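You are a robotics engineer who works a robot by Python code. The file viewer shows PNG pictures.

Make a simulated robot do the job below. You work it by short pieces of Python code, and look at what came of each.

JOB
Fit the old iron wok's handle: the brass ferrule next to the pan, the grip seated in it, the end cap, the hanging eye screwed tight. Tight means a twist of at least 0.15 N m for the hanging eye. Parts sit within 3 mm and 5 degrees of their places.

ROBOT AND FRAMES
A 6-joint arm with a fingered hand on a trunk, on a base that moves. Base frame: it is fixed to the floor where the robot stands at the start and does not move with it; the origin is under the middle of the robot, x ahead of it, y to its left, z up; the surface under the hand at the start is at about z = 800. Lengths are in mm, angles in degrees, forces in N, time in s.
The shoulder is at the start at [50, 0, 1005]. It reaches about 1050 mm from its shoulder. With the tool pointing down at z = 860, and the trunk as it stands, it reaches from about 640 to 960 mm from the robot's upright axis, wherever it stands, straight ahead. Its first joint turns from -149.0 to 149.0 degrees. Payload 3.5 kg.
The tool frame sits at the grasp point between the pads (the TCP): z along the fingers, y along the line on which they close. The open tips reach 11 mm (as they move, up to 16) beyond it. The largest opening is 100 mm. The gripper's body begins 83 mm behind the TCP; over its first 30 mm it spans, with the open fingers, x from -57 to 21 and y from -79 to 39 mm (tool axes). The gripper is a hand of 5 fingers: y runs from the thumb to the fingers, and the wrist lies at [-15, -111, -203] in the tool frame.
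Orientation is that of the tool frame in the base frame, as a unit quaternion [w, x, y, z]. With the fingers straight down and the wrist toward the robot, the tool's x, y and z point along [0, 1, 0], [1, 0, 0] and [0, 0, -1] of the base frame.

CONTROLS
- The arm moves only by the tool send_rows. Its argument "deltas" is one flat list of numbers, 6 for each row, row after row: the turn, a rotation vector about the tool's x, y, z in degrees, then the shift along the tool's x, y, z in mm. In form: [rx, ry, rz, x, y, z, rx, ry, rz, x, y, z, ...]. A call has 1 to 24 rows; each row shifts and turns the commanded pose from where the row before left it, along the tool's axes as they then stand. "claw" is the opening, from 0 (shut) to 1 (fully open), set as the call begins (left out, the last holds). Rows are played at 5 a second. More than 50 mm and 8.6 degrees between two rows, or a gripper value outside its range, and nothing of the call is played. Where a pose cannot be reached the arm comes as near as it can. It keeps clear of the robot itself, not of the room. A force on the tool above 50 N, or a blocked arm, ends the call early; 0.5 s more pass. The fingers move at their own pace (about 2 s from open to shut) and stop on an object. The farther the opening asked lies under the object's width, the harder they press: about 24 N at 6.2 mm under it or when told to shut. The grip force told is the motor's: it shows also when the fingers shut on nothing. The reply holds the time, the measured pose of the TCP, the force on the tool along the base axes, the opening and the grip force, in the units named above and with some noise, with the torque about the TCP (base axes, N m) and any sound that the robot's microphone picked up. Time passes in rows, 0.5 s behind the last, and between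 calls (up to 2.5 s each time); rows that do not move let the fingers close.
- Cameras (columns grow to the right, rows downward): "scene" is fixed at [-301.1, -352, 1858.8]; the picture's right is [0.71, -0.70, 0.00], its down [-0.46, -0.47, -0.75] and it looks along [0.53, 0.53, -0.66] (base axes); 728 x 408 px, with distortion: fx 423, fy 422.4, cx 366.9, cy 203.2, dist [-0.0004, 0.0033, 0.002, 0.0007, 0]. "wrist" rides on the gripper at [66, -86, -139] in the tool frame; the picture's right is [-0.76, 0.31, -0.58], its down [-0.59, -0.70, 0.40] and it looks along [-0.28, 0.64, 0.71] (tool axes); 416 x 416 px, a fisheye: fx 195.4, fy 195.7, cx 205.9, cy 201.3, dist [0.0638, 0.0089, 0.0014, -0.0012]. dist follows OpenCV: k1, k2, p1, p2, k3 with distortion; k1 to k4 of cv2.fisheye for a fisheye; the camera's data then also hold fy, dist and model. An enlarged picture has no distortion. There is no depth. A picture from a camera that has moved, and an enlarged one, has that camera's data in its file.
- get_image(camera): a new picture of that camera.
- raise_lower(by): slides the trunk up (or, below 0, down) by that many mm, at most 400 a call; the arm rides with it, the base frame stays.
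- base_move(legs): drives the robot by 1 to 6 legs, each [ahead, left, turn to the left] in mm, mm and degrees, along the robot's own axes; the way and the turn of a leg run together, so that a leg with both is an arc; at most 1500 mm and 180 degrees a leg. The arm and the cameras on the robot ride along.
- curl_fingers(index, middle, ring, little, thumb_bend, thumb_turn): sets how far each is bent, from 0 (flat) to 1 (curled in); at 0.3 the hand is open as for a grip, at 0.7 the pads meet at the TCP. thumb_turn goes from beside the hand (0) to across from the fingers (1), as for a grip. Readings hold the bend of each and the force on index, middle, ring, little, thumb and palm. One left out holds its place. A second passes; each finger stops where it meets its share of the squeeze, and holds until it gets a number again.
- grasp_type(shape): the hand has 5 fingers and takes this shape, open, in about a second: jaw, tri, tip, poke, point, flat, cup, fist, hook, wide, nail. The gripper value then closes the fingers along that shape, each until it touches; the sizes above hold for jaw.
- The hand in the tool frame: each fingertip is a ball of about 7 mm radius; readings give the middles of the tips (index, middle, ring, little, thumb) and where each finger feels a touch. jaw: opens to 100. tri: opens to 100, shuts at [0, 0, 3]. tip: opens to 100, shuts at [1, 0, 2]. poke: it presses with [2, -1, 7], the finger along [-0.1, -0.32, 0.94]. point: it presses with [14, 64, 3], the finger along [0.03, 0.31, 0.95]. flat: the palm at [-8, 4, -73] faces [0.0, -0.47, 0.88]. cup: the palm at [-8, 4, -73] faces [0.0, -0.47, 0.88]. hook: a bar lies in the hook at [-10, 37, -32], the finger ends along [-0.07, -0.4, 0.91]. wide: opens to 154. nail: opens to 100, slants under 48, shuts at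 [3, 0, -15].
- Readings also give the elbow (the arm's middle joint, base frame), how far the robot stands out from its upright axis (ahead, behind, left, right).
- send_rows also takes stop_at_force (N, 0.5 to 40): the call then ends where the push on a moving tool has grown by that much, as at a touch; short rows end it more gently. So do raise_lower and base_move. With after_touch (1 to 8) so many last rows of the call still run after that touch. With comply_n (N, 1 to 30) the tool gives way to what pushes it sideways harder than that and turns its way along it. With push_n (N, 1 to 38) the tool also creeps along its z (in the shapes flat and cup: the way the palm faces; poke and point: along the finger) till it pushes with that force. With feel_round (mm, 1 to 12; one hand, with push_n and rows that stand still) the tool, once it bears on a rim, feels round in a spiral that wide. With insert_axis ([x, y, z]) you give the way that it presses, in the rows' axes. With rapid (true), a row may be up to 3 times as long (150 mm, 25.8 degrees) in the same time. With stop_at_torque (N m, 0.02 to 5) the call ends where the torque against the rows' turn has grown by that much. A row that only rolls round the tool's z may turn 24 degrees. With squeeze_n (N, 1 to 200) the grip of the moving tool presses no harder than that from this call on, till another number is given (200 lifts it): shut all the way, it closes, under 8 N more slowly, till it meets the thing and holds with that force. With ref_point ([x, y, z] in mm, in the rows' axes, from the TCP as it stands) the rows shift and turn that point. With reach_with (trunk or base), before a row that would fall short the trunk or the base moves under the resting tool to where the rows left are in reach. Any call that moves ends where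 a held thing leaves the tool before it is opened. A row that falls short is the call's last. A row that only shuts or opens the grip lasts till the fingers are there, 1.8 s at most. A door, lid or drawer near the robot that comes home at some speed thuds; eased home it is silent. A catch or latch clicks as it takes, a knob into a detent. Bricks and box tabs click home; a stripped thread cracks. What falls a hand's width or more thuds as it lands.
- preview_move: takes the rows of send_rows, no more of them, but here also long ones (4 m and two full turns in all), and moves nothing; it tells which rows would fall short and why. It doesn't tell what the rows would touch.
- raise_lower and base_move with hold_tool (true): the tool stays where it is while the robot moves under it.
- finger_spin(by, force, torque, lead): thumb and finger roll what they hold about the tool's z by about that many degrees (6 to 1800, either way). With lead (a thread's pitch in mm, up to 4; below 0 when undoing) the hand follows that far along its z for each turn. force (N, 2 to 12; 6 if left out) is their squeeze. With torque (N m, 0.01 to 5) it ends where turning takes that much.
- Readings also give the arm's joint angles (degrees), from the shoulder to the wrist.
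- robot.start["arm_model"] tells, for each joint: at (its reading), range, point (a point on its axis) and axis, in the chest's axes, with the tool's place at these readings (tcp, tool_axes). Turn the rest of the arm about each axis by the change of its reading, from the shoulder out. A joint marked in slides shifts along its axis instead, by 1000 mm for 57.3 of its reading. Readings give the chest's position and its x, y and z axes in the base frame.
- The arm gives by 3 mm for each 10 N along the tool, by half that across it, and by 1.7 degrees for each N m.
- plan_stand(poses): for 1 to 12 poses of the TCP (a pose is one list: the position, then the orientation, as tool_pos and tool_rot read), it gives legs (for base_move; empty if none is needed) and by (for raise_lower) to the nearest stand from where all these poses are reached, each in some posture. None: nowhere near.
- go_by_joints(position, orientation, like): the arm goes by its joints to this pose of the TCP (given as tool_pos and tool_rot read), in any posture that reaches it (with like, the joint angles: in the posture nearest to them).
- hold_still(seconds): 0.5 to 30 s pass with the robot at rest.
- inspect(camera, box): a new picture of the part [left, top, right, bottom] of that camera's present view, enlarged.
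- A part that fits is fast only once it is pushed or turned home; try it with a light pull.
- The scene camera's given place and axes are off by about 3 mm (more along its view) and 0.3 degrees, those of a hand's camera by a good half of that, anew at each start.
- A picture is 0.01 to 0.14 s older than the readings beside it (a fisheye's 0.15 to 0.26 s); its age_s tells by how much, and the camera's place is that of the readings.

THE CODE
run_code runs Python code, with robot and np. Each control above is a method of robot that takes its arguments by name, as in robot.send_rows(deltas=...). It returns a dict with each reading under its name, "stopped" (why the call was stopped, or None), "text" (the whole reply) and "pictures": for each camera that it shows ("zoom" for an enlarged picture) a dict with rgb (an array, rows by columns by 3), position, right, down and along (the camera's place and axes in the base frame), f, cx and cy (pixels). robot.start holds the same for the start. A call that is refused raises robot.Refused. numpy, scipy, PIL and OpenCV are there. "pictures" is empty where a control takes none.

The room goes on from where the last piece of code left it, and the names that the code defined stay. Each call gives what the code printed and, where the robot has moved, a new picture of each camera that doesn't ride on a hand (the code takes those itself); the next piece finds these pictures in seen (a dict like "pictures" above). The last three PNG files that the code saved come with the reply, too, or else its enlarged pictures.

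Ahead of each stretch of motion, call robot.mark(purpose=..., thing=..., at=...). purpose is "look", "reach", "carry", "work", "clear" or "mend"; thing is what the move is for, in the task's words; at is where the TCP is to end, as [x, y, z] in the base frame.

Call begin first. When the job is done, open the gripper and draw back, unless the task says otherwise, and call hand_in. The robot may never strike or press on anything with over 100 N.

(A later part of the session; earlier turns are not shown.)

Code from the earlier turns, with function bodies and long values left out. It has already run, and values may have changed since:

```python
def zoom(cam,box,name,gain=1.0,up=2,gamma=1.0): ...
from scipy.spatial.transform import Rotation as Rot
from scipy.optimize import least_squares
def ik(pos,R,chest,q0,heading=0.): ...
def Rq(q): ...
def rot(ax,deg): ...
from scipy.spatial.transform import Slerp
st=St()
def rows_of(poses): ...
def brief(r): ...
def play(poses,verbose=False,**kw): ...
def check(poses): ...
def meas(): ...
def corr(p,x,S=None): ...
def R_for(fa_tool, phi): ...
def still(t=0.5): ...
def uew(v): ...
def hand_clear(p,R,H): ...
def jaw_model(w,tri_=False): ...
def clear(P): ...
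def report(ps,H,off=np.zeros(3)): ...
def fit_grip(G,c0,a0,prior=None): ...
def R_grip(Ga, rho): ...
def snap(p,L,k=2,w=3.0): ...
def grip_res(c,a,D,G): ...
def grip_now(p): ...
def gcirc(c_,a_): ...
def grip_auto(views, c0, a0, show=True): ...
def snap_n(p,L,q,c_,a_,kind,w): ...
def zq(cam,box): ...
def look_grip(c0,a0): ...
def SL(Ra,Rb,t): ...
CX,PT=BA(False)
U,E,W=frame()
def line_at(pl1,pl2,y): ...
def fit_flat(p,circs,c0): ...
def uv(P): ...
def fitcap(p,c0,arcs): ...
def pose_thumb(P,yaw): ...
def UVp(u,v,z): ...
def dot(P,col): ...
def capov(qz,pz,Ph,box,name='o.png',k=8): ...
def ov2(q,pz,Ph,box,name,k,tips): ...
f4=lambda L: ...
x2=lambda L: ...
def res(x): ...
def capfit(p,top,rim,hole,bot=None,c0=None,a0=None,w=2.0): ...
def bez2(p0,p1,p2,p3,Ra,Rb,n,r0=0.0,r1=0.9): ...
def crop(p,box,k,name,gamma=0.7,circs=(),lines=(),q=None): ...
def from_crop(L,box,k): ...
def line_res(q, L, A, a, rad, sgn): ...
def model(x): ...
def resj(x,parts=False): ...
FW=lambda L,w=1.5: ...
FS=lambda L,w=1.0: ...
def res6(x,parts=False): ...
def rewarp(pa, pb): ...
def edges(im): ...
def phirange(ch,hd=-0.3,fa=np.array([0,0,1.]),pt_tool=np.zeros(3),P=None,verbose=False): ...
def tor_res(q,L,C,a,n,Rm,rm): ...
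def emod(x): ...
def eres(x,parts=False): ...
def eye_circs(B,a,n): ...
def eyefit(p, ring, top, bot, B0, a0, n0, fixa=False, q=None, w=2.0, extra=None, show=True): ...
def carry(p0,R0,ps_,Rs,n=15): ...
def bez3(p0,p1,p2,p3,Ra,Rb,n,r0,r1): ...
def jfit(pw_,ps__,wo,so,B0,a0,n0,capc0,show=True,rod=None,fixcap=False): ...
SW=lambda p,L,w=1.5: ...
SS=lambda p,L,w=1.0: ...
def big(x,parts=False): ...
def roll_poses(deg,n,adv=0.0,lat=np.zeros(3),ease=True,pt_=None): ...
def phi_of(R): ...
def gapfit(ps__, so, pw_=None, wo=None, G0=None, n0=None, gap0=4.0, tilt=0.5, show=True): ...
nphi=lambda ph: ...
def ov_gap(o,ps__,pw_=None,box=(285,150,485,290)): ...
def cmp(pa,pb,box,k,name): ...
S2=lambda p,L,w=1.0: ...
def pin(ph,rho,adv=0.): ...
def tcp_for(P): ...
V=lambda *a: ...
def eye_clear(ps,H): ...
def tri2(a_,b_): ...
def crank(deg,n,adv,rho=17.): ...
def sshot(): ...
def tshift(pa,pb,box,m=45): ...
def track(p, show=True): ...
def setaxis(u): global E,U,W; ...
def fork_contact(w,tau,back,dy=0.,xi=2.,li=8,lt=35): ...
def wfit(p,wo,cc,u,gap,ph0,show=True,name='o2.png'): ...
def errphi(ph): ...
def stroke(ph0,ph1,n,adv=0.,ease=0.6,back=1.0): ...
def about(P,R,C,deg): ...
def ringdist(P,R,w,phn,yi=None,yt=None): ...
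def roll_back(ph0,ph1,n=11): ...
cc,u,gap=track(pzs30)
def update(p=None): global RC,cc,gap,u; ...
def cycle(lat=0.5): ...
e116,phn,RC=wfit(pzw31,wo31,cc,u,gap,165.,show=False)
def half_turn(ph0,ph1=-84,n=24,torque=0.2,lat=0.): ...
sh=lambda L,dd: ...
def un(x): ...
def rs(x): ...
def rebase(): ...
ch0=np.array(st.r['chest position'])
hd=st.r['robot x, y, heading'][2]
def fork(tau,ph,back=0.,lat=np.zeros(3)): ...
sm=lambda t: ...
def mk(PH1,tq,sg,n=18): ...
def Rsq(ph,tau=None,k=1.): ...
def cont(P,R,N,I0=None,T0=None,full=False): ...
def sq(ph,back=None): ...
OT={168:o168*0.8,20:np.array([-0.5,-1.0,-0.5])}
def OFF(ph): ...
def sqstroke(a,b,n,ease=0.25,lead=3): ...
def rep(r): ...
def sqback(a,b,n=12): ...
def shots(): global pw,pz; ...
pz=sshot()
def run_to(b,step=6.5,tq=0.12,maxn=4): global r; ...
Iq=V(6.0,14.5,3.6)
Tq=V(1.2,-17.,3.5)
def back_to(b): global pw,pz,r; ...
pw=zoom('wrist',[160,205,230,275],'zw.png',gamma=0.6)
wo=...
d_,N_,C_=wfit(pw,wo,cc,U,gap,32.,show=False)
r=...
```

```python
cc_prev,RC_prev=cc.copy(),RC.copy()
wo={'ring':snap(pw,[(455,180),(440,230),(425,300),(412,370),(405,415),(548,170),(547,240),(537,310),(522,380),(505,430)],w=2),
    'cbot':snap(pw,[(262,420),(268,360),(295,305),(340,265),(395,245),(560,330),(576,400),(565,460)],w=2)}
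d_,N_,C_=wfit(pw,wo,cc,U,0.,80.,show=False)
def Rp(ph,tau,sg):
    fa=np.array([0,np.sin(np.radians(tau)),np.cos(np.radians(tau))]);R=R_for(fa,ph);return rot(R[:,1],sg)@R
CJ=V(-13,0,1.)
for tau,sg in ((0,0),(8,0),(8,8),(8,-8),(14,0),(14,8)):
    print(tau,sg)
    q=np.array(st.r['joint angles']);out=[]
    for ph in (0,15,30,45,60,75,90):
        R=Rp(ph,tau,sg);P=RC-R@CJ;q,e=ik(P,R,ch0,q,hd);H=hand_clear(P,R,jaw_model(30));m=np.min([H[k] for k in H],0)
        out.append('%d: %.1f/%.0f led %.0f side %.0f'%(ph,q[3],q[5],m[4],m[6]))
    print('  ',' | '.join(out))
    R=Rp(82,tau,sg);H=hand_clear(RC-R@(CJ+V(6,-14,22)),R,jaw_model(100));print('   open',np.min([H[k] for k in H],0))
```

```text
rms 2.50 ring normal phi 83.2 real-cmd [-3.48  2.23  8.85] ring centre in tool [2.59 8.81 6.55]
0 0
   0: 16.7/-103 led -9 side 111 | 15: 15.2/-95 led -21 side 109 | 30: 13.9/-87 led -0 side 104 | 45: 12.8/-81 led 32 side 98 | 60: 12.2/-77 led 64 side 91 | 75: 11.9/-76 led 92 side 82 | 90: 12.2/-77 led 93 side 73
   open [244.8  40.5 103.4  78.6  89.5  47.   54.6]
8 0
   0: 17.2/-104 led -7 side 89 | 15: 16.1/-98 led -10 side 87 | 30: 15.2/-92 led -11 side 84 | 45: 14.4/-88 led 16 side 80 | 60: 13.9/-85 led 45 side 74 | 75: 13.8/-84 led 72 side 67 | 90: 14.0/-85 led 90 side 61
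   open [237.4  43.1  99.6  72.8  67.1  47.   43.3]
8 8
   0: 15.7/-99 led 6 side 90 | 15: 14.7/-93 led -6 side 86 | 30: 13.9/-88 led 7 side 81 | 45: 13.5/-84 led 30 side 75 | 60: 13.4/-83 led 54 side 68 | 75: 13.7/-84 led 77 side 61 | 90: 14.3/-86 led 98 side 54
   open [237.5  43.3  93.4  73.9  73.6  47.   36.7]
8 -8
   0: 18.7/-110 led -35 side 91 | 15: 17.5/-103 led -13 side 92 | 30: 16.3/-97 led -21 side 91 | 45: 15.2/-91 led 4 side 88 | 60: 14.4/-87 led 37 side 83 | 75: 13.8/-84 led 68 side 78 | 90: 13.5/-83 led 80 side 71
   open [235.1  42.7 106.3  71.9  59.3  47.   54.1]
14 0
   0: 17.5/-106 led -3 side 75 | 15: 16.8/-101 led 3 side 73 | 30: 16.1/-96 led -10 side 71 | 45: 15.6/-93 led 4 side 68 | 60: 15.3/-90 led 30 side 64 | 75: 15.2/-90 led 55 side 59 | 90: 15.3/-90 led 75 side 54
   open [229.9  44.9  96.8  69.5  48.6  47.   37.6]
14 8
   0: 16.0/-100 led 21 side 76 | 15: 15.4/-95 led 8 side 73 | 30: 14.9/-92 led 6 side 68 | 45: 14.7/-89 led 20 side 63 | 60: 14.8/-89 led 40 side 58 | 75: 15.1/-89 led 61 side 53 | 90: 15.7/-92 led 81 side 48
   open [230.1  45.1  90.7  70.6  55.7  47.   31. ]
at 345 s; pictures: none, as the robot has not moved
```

```python
for tau,sg in ((4,18),(4,24),(8,16),(8,20),(8,24),(12,16),(12,20)):
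    q=np.array(st.r['joint angles']);out=[]
    for ph in (0,15,30,45,60,85):
        R=Rp(ph,tau,sg);P=RC-R@CJ;q,e=ik(P,R,ch0,q,hd);H=hand_clear(P,R,jaw_model(30));m=np.min([H[k] for k in H],0)
        out.append('%d: %.0f led %.0f side %.0f'%(ph,q[5],m[4],m[6]))
    R=Rp(82,tau,sg);H=hand_clear(RC-R@(CJ+V(6,-14,22)),R,jaw_model(100))
    print(tau,sg,' | '.join(out),'   open',np.min([H[k] for k in H],0))
```

```text
4 18 0: -90 led -1 side 108 | 15: -83 led 15 side 101 | 30: -78 led 37 side 93 | 45: -76 led 59 side 84 | 60: -76 led 81 side 74 | 85: -82 led 112 side 60    open [240.9  42.1  83.4  77.8 100.1  47.   39.7]
4 24 0: -85 led 12 side 115 | 15: -79 led 32 side 107 | 30: -74 led 53 side 97 | 45: -73 led 74 side 87 | 60: -74 led 93 side 76 | 85: -83 led 120 side 61    open [238.3  42.   73.2  78.6 111.8  47.   41.8]
8 16 0: -93 led 5 side 96 | 15: -87 led 10 side 90 | 30: -83 led 28 side 82 | 45: -80 led 48 side 74 | 60: -81 led 68 side 66 | 85: -86 led 99 side 54    open [236.7  43.3  84.9  75.   85.2  47.   34.4]
8 20 0: -89 led 10 side 100 | 15: -84 led 21 side 93 | 30: -80 led 38 side 84 | 45: -78 led 57 side 76 | 60: -79 led 76 side 67 | 85: -86 led 104 side 54    open [235.2  43.3  78.4  75.7  92.8  47.   34.9]
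8 24 0: -86 led 18 side 105 | 15: -81 led 32 side 97 | 30: -77 led 50 side 87 | 45: -76 led 68 side 78 | 60: -78 led 85 side 68 | 85: -86 led 110 side 55    open [233.5  43.3  72.1  76.3 101.4  47.   36.5]
12 16 0: -94 led 16 side 86 | 15: -89 led 15 side 80 | 30: -85 led 26 side 74 | 45: -84 led 42 side 66 | 60: -84 led 59 side 59 | 85: -89 led 87 side 48    open [231.8  44.6  83.1  72.9  74.3  47.   30.2]
12 20 0: -90 led 19 side 90 | 15: -86 led 24 side 83 | 30: -83 led 37 side 76 | 45: -82 led 52 side 68 | 60: -83 led 68 side 60 | 85: -90 led 93 side 48    open [230.4  44.6  76.6  73.6  82.5  47.   30.7]
at 345 s; pictures: none, as the robot has not moved
```

```python
phn=83.;TJ,SJ=8.,20.
rebase();a=phi_of(st.R)
c0=st.R.T@(RC-st.p);print(c0)
c1=CJ+V(6,-13,22)
ps=[(st.p.copy(),st.R.copy())]*2;n=15
for s in np.arange(1,n+1)/n:
    t=0.35*s+0.65*sm(s);ph=a+(phn-a)*t
    R=Rp(ph,14+(TJ-14)*sm((t-0.4)/0.6),20.4+(SJ-20.4)*t)
    c_=c0+(c1-c0)*np.array([sm((t-0.2)/0.8),sm((t-0.35)/0.65),sm((t-0.1)/0.9)])
    ps.append((RC-R@c_,R))
rw=np.array(rows_of(ps)).reshape(-1,6);print(np.linalg.norm(rw[:,:3],axis=1).round(1))
check(ps);report(ps,jaw_model(60,True))
print([tuple(float(x) for x in ringdist(P,R,min(62,26+9*i),phn)) for i,(P,R) in enumerate(ps)])
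tx=robot.preview_move(deltas=rows_of(ps))['text'].split('\n')[0];print(tx)
```

```text
[ 1.85 -0.06  5.69]
[0.  0.  3.3 4.8 6.1 7.2 8.  8.6 9.  9.1 9.  8.7 8.1 7.2 6.1 4.8 3.3]
17 rows; qmin [ 26.78  77.86   0.    12.39  43.13 -98.83  -2.95] qmax [ 31.74  89.62   0.    15.5   87.58 -82.13 103.6 ] ok True
        ['wok', 'handle', 'mat', 'wall', 'ledge', 'eye', 'side']
 fingers [215.  23.  73.  86. 131.  88. 228.] [ 0  0 11 16 16  0 14]
   thumb [234.  33. 133. 142.  81.  80. 182.] [ 0 11 16  0  0  0 16]
    body [273.  75.  67.  94.  82.  73. 140.] [ 0  0 11 16  0  0 16]
   wrist [357. 150.  87. 165.  54.  47.  34.] [ 0  4 16 16  0  0 16]
     cam [394. 184. 158. 110.  29.  78. 122.] [ 0  4 16  0  2  0 16]
[(-1.0, -2.2), (3.0, 2.3), (6.9, 6.6), (11.0, 11.0), (15.3, 15.5), (15.4, 15.9), (15.9, 16.8), (17.0, 18.0), (19.6, 18.7), (23.6, 18.8), (28.4, 18.3), (33.2, 17.5), (37.4, 16.8), (40.5, 16.2), (42.4, 15.8), (43.2, 15.6), (43.3, 15.6)]
every row is in reach
at 345 s; pictures: scene
```

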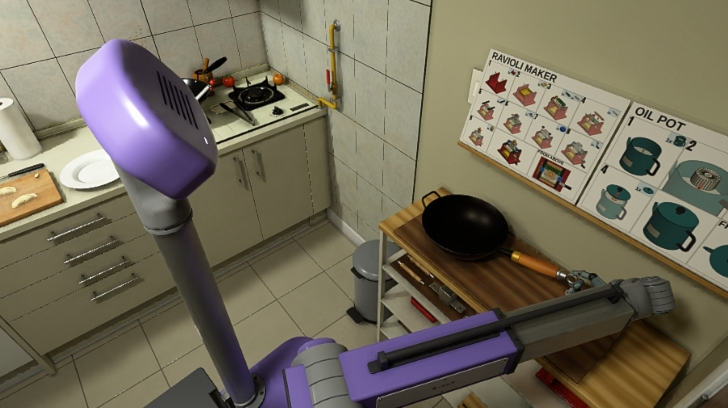

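```python
robot.mark(purpose='mend',thing='hanging eye (the two-finger fork was pried open; let go and turn the hand for a flat grip on the ring)',at=[float(x) for x in ps[-1][0]])
r=play(ps,claw=0.62,rapid=True)
shots();_=update(pz)
pw=zoom('wrist',[150,190,240,280],'zw.png',gamma=0.6)
```

```text
t 349.6 stop None pos [616.8, -242.1, 956.2] F [0.1, 1.1, 0.3] T [0.01, -0.01, 0.0] w 64.8 ff [0.1, 0.1, 0.0, 0.1, 0.0, 0.1] q [31.6, 78.0, 0.0, 15.6, 87.5, -86.5, -3.0]
  err [ 1.68  0.11 -0.45] [-0.16 -0.01  0.24]
match 0.99 cap shift (U,E,W) [-0.75  1.74  0.01] gap 0.00 rms 0.46
zw.png 5.62 times; it has an f, cx and cy of its own (416, 416, 3) 1097.6 273.2 -20.7
match 0.99 cap shift (U,E,W) [-0.75  1.74  0.01] gap 0.00 rms 0.46
zw.png 4.34 times; it has an f, cx and cy of its own (416, 416, 3) 849.0 259.7 50.4
at 350 s; pictures: scene, z.png, zw.png
```

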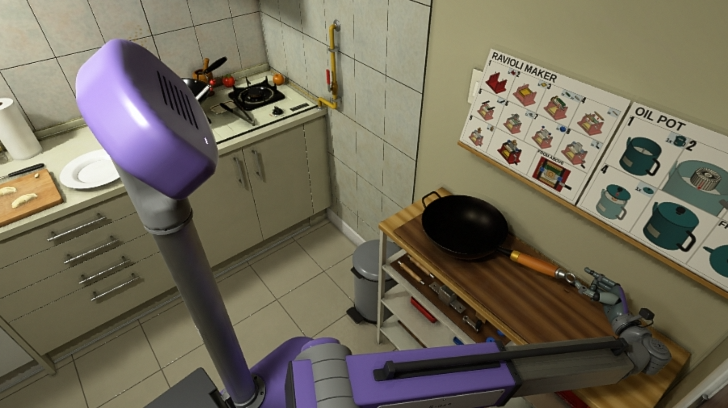

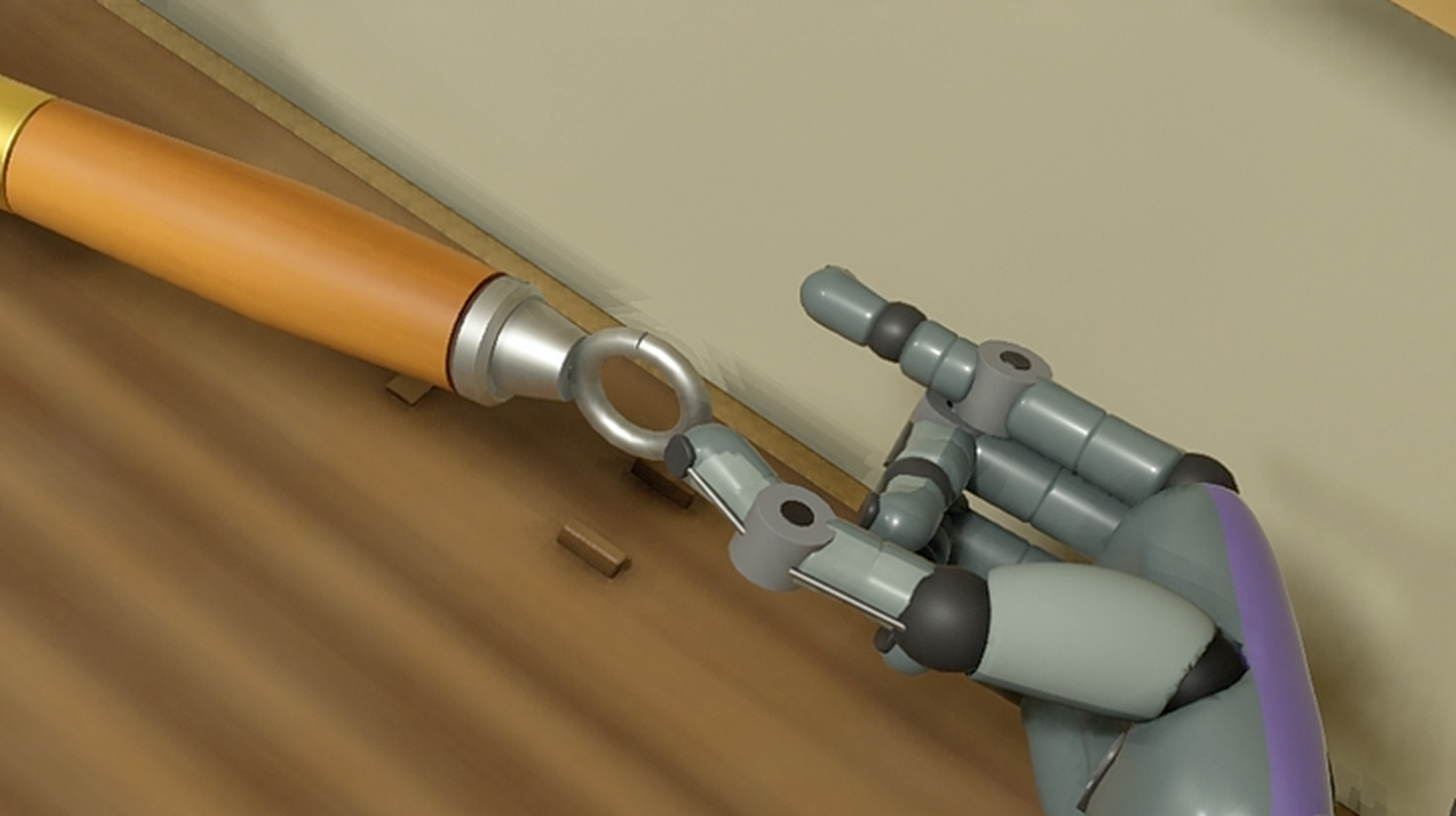

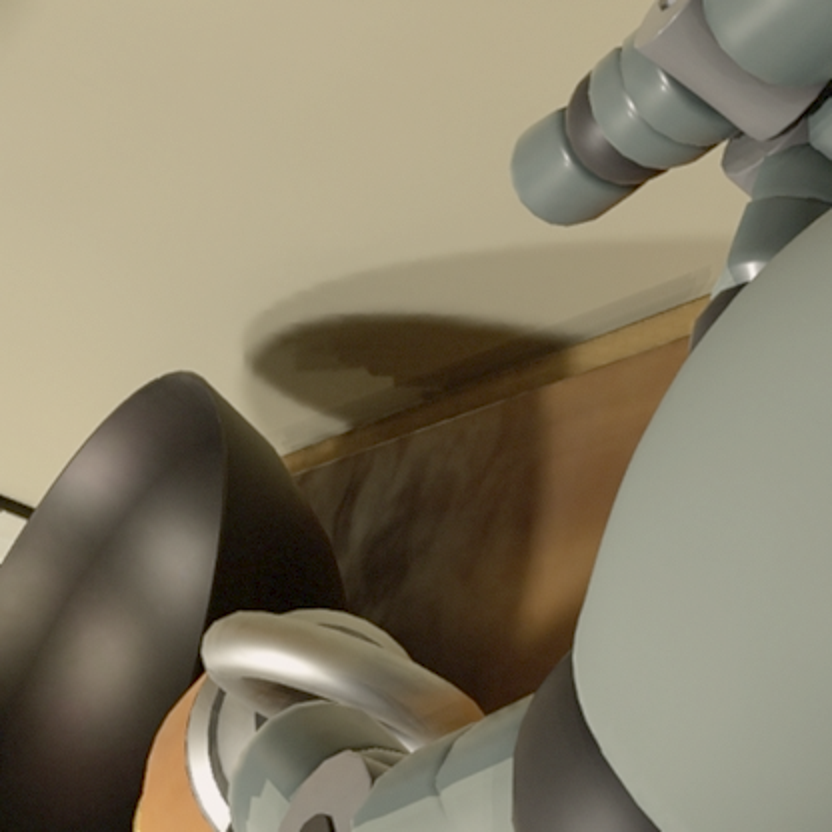

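```python
def ringN(p,L,N0):
    q=corr(p,CX);L=snap(p,L,w=1.5)
    f=least_squares(lambda x:np.r_[tor_res(q,L,RC+x[1]*U+x[2]*E,-U,nphi(x[0]),13,3.2),x[1]/2,x[2]/2],[N0,0,0],loss='soft_l1',f_scale=0.5,diff_step=1e-3)
    print('ring normal %.1f'%f.x[0],'shift',f.x[1:].round(2),'rms %.2f'%np.sqrt(np.mean(f.fun**2)));return f.x[0]
Lr=[(625,327),(655,335),(682,355),(703,385),(711,412),(640,456),(612,441),(590,418),(577,388),(592,335),(603,362),(622,353),(650,364),(673,390),(679,420),(650,429),(622,413),(603,385)]
print(pz['rgb'].shape)
phn=ringN(pz,Lr,83.)
pm,Rm=meas();print('ring centre in tool',Rm.T@(RC-pm))
robot.mark(purpose='reach',thing='hanging eye (flat grip on the ring for the last twist)',at=[float(x) for x in RC-Rp(phn,TJ,SJ)@CJ])
r=robot.grasp_type(shape='jaw');st.r=r;brief(r);print(r['fingertips'])
shots();_=update(pz)
```

```text
(409, 728, 3)
ring normal 85.5 shift [0.47 0.51] rms 1.21
ring centre in tool [ -8.18 -23.03  24.08]
t 350.5 stop None pos [615.8, -241.5, 956.6] F [0.5, 0.2, 0.6] T [-0.01, 0.03, 0.01] w 96.3 ff [0.0, 0.1, 0.1, 0.0, 0.0, 0.0] q [31.6, 78.0, 0.0, 15.6, 87.5, -86.4, -3.0]
[[6.1, 54.4, -0.8], [-11.6, 49.4, 4.5], [-28.1, 47.6, 3.7], [-42.3, 43.2, -15.8], [0.2, -58.0, 2.5]]
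match 0.99 cap shift (U,E,W) [-0.75  1.78  0.01] gap 0.00 rms 0.48
zw.png 5.62 times; it has an f, cx and cy of its own (416, 416, 3) 1097.6 273.2 -20.7
match 0.99 cap shift (U,E,W) [-0.75  1.78  0.01] gap 0.00 rms 0.48
at 350 s; pictures: scene, z.png, zw.png
```

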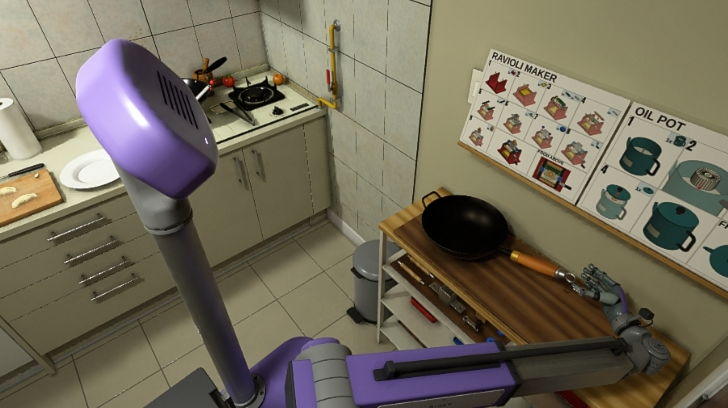

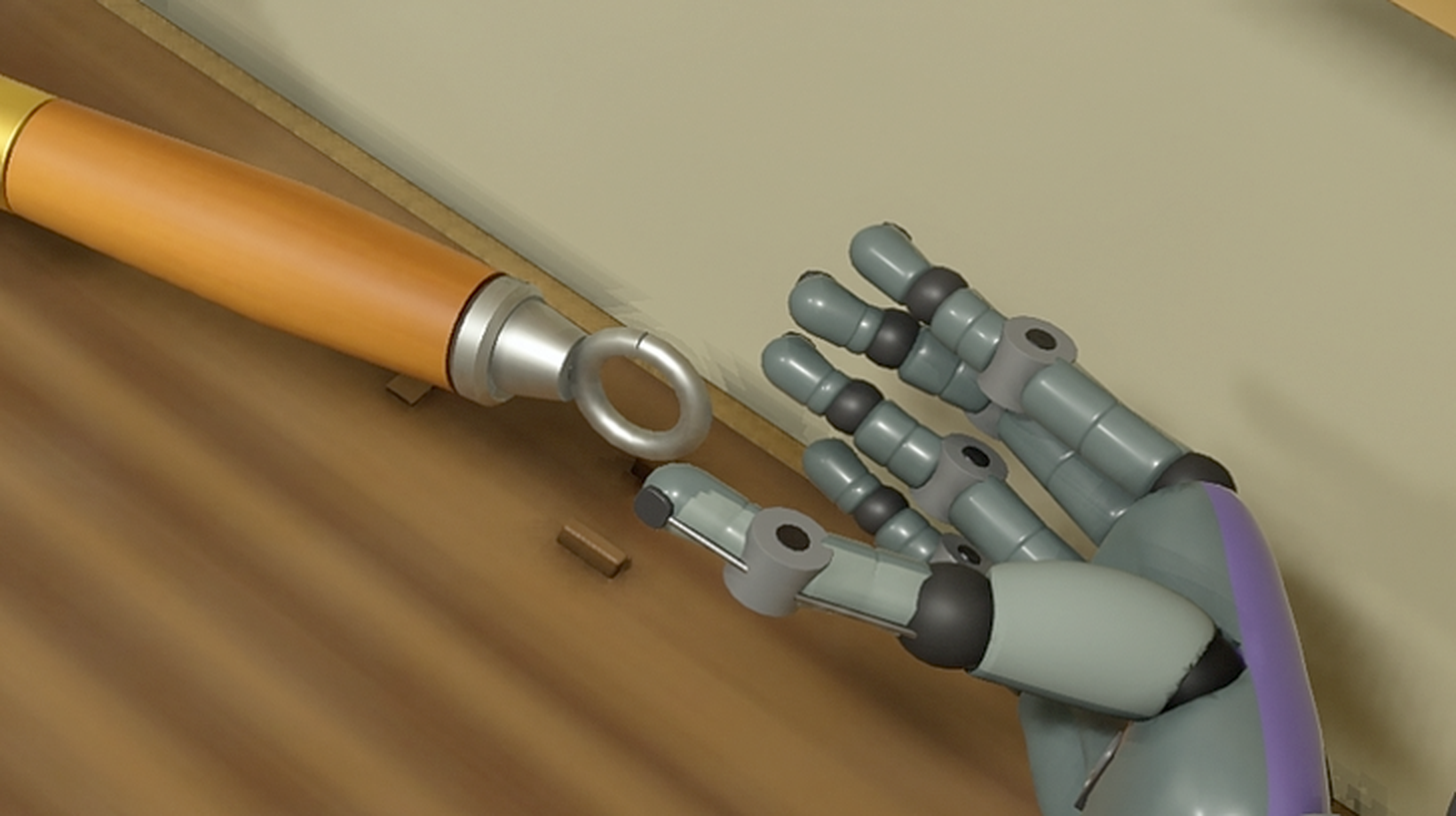

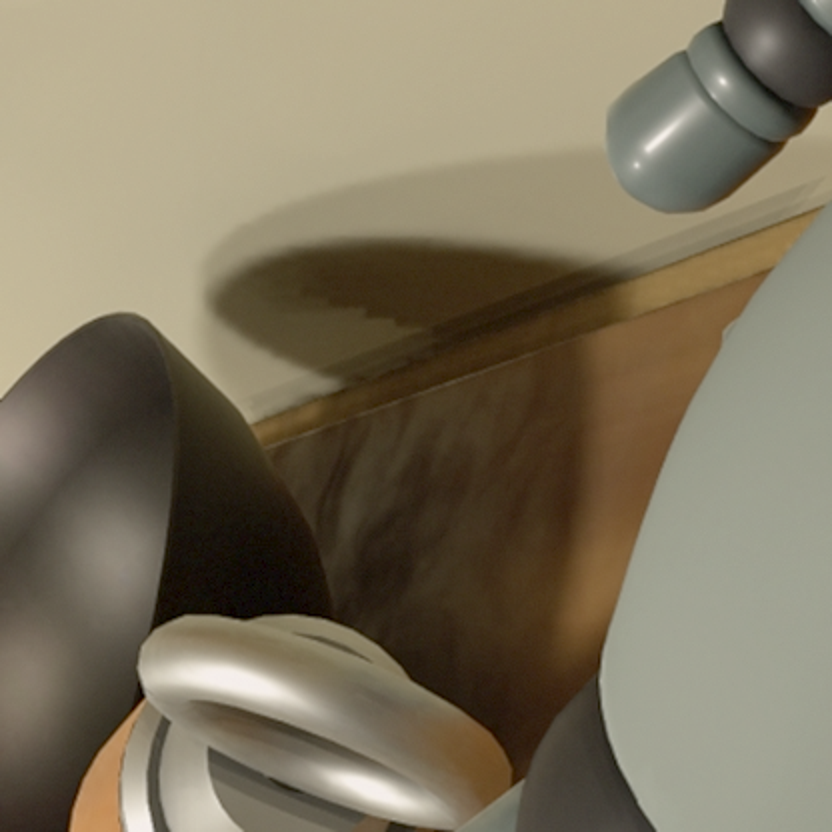

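```python
wo={'ring':snap(pw,[(138,662),(150,632),(185,615),(230,617),(430,700),(480,735),(510,770),(150,702),(190,735),(260,774),(330,803),(390,822)],w=2.5),
    'cbot':snap(pw,[(290,615),(340,627),(385,654),(125,745),(121,790)],w=2)}
d_,N_,C_=wfit(pw,wo,cc,U,gap,85.)
pm,Rm=meas();print('real - reading',uew(d_+st.p-pm).round(2),'reading-cmd',uew(pm-st.p))
```

```text
rms 2.11 ring normal phi 84.4 real-cmd [ 1.58 -0.32 -1.6 ] ring centre in tool [ -6.32 -21.39  23.16]
real - reading [ 0.83 -0.93 -1.79] reading-cmd [0.74 0.62 0.19]
at 350 s; pictures: o2.png
```

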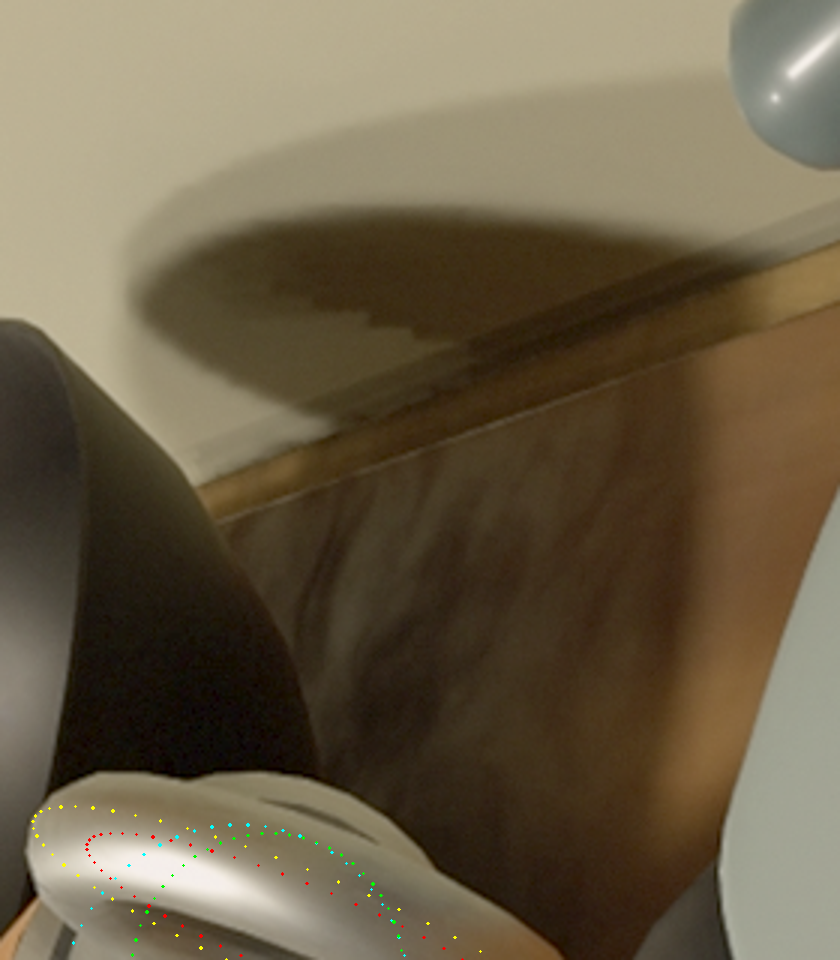

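```python
phn=84.5;OJ=0.7*U-0.5*E-1.6*W
RJ=Rp(phn-1,TJ,SJ);PJ=RC-RJ@CJ-OJ
c0=st.R.T@(RC-OJ-st.p);print(c0)
sl=Slerp([0,1],Rot.from_matrix([st.R,RJ]));ps=[];n=8
for s in np.arange(1,n+1)/n:
    R=sl(sm(s)).as_matrix();c_=c0+(CJ-c0)*np.array([sm(s/0.9),sm((s+0.08)/0.75),sm(s)])
    ps.append((RC-OJ-R@c_,R))
check(ps);report(ps,jaw_model(60))
robot.mark(purpose='reach',thing='hanging eye (flat grip on the ring for the last twist)',at=[float(x) for x in PJ])
r=play(ps,claw=0.24);print(r['fingertips'])
shots();pw=zoom('wrist',[170,195,240,265],'zw.png',gamma=0.6)
```

```text
[ -6.63 -21.16  23.86]
8 rows; qmin [ 31.03  77.86   0.    13.48  87.58 -86.32  -3.1 ] qmax [ 31.78  78.08   0.    15.26  88.19 -84.54  -2.96] ok True
        ['wok', 'handle', 'mat', 'wall', 'ledge', 'eye', 'side']
 fingers [215.  30.  83.  90. 120.  87. 229.] [7 7 0 0 7 0 0]
   thumb [232.  34. 134. 163. 133.  80. 183.] [7 0 0 0 0 0 0]
    body [278.  76.  80.  98. 122.  73. 140.] [7 7 0 0 6 0 0]
   wrist [356. 148.  88. 169. 140.  47.  35.] [7 7 0 0 0 0 0]
     cam [392. 185. 159. 190.  97.  78. 122.] [7 7 0 0 0 0 0]
t 352.6 stop None pos [596.5, -219.2, 965.1] F [0.3, -0.6, -0.6] T [-0.03, 0.02, -0.01] w 24.2 ff [0.0, 0.0, 0.0, 0.0, 0.0, 0.1] q [31.0, 78.2, 0.0, 13.6, 87.6, -84.7, -3.0]
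  err [ 2.    1.25 -2.33] [-0.45  0.15  0.21]
[[6.6, 19.3, 3.9], [-10.7, 18.8, 4.4], [-27.5, 20.0, -0.1], [-43.7, 21.7, -11.9], [0.1, -19.8, 3.0]]
match 0.99 cap shift (U,E,W) [-0.77  1.72  0.  ] gap 0.00 rms 0.52
zw.png 5.62 times; it has an f, cx and cy of its own (416, 416, 3) 1097.6 273.2 -20.7
zw.png 5.72 times; it has an f, cx and cy of its own (416, 416, 3) 1117.8 213.0 36.7
at 353 s; pictures: scene, z.png, zw.png
```

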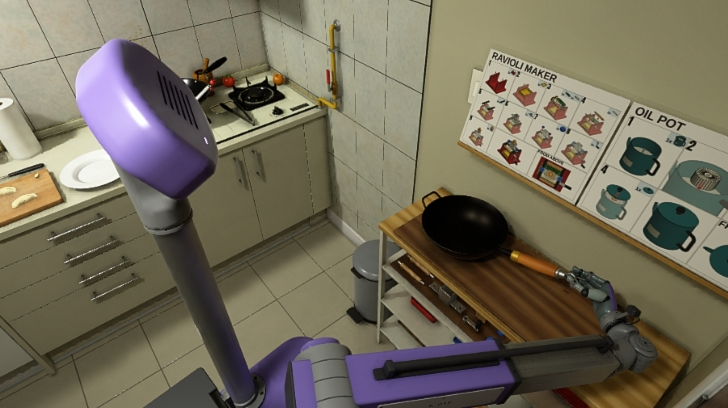

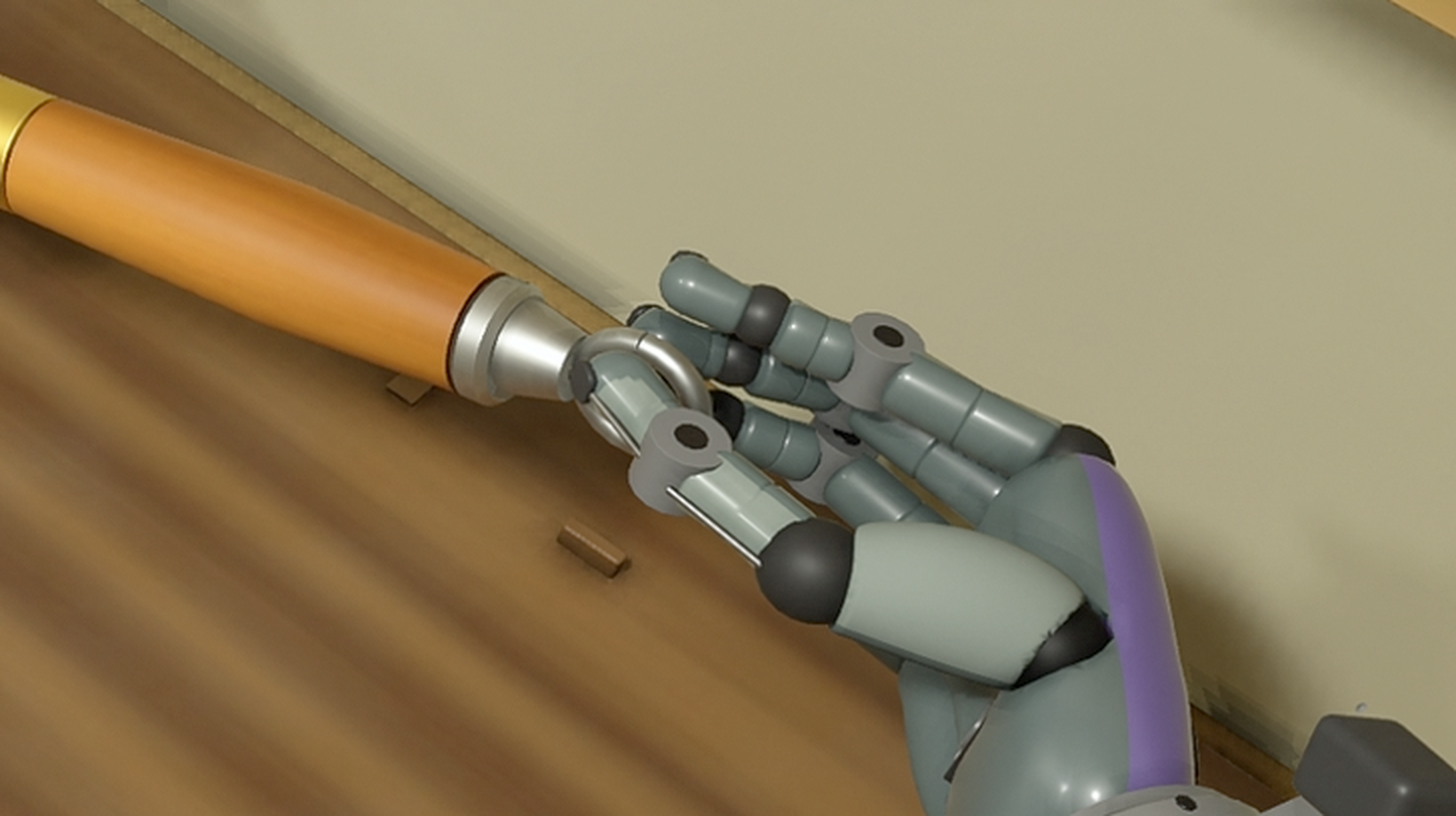

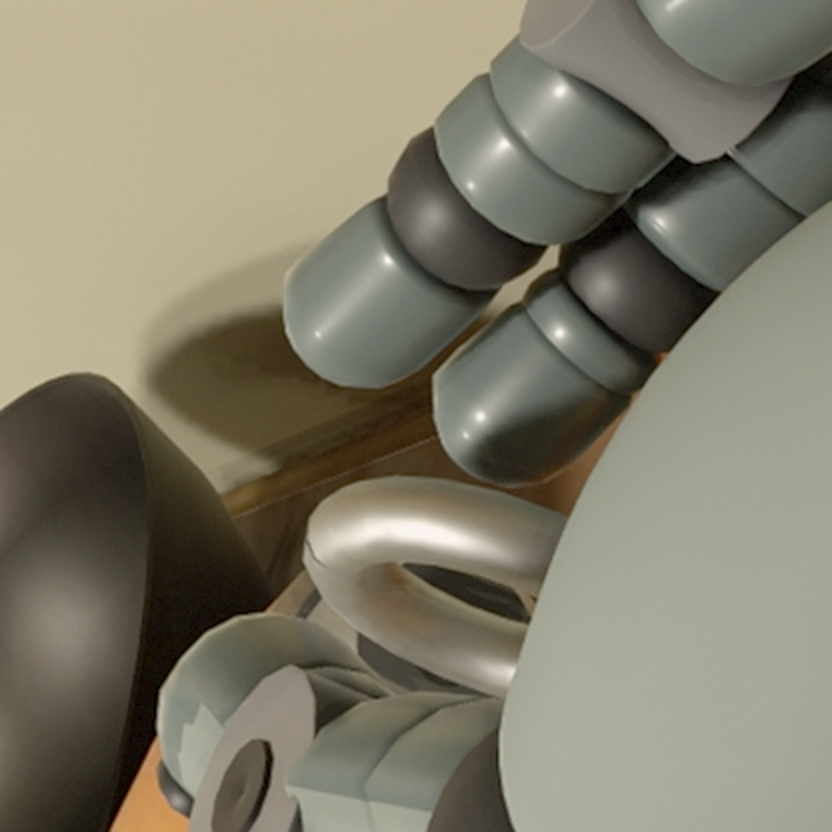

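```python
r=still(0.5);pm,Rm=meas();print('reading-cmd',uew(pm-st.p).round(2),'ring in tool by reading',(Rm.T@(RC-OJ-pm)).round(2))
pw0=pw;pw=zoom('wrist',[170,195,240,265],'zw.png',gamma=0.6)
d,s=tshift(pw0,pw,(150,230,260,330));print(d,s)
L=[(305,535),(320,503),(360,481),(410,476),(480,486),(540,507),(320,595),(360,635),(420,665),(480,692),(420,564),(480,580),(440,590),(490,617)]
wo={'ring':snap(pw,[(x+2*d[0],y+2*d[1]) for x,y in L],w=2.5)}
d_,N_,C_=wfit(pw,wo,cc,U,gap,85.)
```

```text
reading-cmd [ 2.06  1.89 -1.78] ring in tool by reading [-10.94  -2.31  -0.02]
zw.png 5.72 times; it has an f, cx and cy of its own (416, 416, 3) 1117.8 213.0 36.7
[-0.41  0.33] 0.9899371862411499
rms 0.77 ring normal phi 85.0 real-cmd [ 1.86 -0.27 -2.7 ] ring centre in tool [-11.62  -0.46   0.43]
at 353 s; pictures: scene, zw.png, o2.png
```

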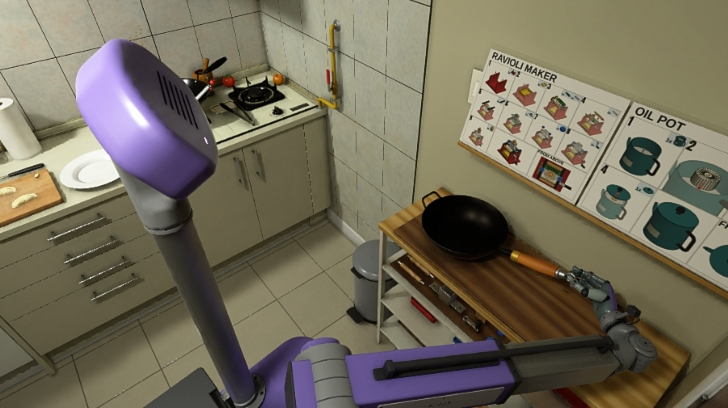

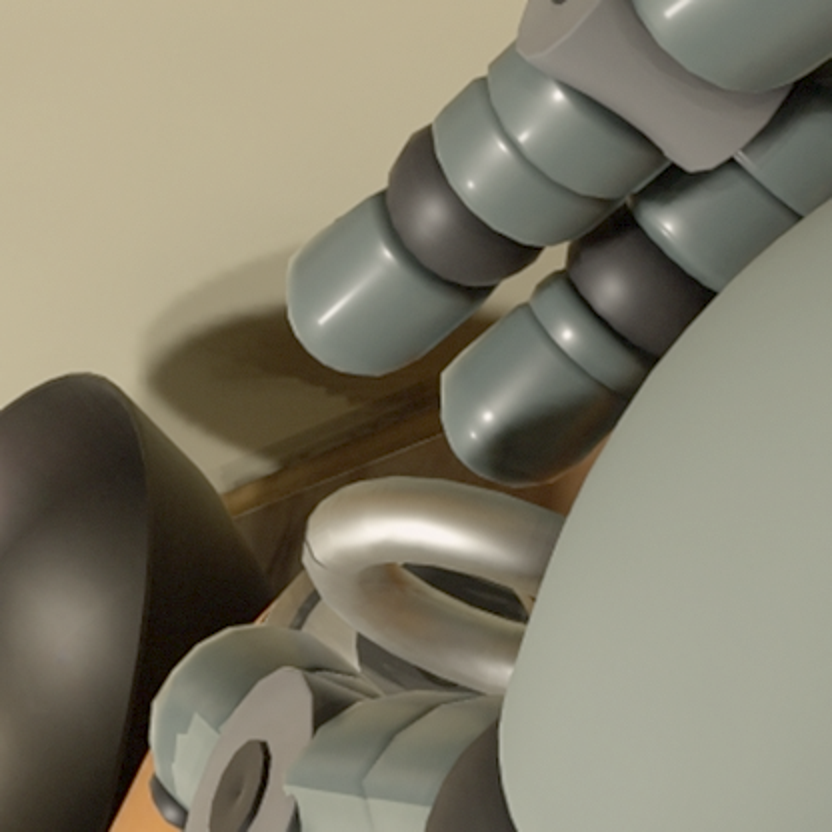

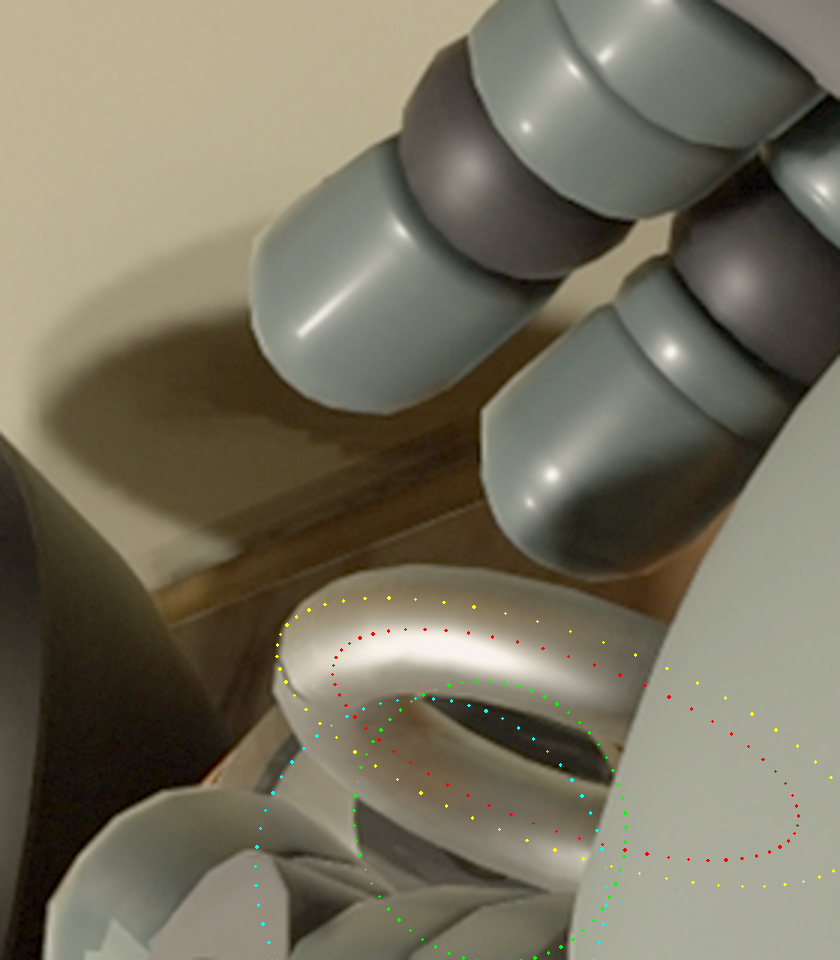

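```python
def rep2(r): print('  w',r['grip_width'],'grip',r['finger_force'],'ff',r['finger forces'],'\n  tips',r['fingertips'],'\n  touch',r.get('touch'),'\n  F',uew(r['wrist_force']).round(2),'T',uew(r['torque']).round(3),'phi',round(phi_of(Rq(r['tool_rot'])),1),[l for l in r['text'].split('\n') if 'sound' in l or 'mean' in l or 'stopped' in l])
dp=st.R@V(1.6,-0.7,-0.6)
ps=[(st.p+dp,st.R)]*7
robot.mark(purpose='work',thing='hanging eye (grip the ring flat and screw it tight)',at=[float(x) for x in ps[-1][0]])
r=play(ps,claw=0.0,squeeze_n=10);rep2(r)
shots();pw=zoom('wrist',[170,195,240,265],'zw.png',gamma=0.6)
```

```text
t 354.9 stop None pos [594.9, -220.6, 966.5] F [0.9, 0.3, 0.2] T [-0.02, 0.01, -0.01] w 3.7 ff [0.1, 0.9, 0.1, 0.1, 0.0, 0.0] q [31.0, 78.4, 0.0, 13.6, 87.6, -84.7, -2.9]
  err [ 0.85  0.53 -2.59] [-0.45  0.15  0.21]
  w 3.7 grip 0.0 ff [0.1, 0.9, 0.1, 0.1, 0.0, 0.0] 
  tips [[5.8, 8.8, 2.4], [-11.3, 6.0, 3.8], [-28.3, 10.2, -0.8], [-42.3, 5.2, -11.9], [0.3, -11.8, 3.3]] 
  touch [None, [-8.7, 2.2, 8.2], None, None, None] 
  F [0.3  0.87 0.31] T [ 0.01 -0.02 -0.01] phi 83.4 ['mean force: [0.25, -0.31, -0.15]']
match 0.99 cap shift (U,E,W) [-0.76  0.97  0.01] gap -0.05 rms 0.49
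zw.png 5.62 times; it has an f, cx and cy of its own (416, 416, 3) 1097.6 273.2 -20.7
zw.png 5.72 times; it has an f, cx and cy of its own (416, 416, 3) 1117.8 213.0 36.7
at 355 s; pictures: scene, z.png, zw.png
```

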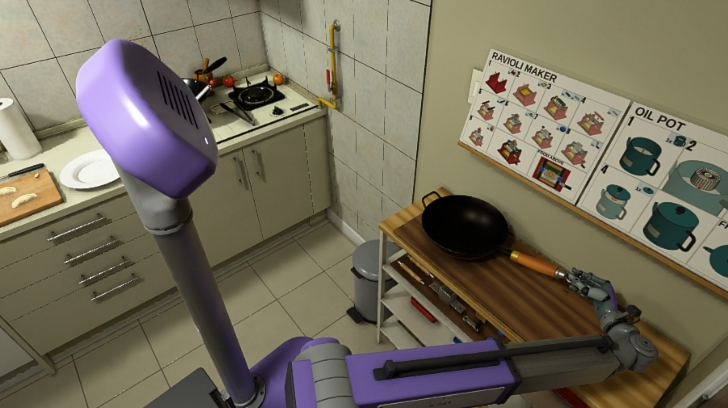

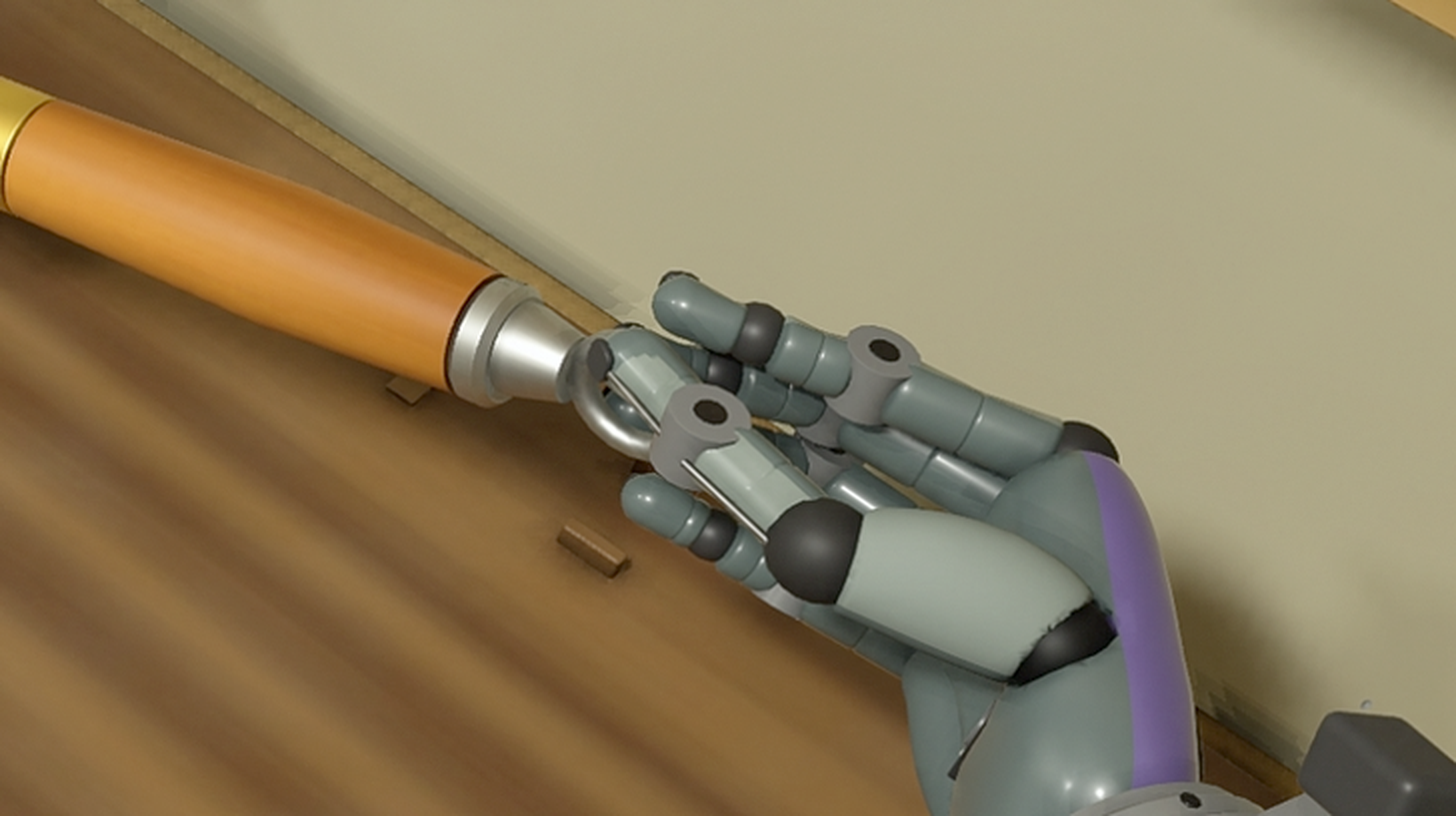

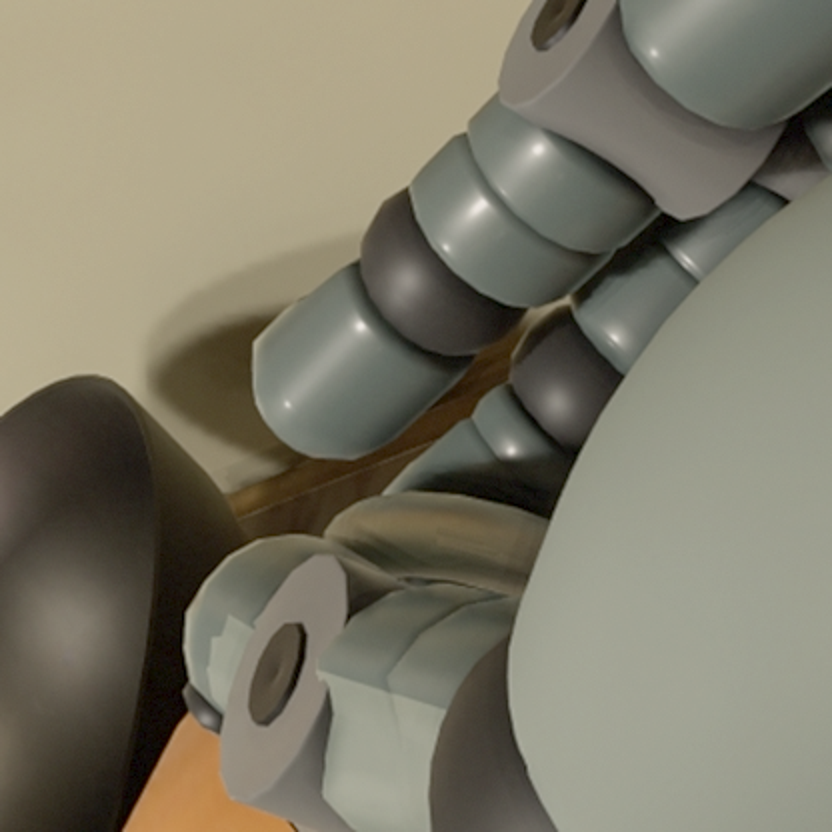

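```python
r=still(0.7);rep2(r)
shots();pw=zoom('wrist',[170,195,240,265],'zw.png',gamma=0.6)
```

```text
w 1.2 grip 4.2 ff [0.1, 0.9, 0.2, 0.0, 0.7, 0.1] 
  tips [[6.0, 5.5, 1.5], [-11.3, 6.0, 3.8], [-28.3, 10.2, -0.8], [-42.3, 5.2, -11.9], [-0.2, -10.4, 3.7]] 
  touch [None, [-7.9, 2.7, 8.0], None, None, [-2.1, -4.4, 2.2]] 
  F [-0.41 -0.08  0.6 ] T [-0.01 -0.05 -0.02] phi 83.4 ['mean force: [0.42, -0.56, 0.06]']
match 0.99 cap shift (U,E,W) [-0.76  1.03  0.01] gap -0.05 rms 0.50
zw.png 5.62 times; it has an f, cx and cy of its own (416, 416, 3) 1097.6 273.2 -20.7
zw.png 5.72 times; it has an f, cx and cy of its own (416, 416, 3) 1117.8 213.0 36.7
at 356 s; pictures: scene, z.png, zw.png
```

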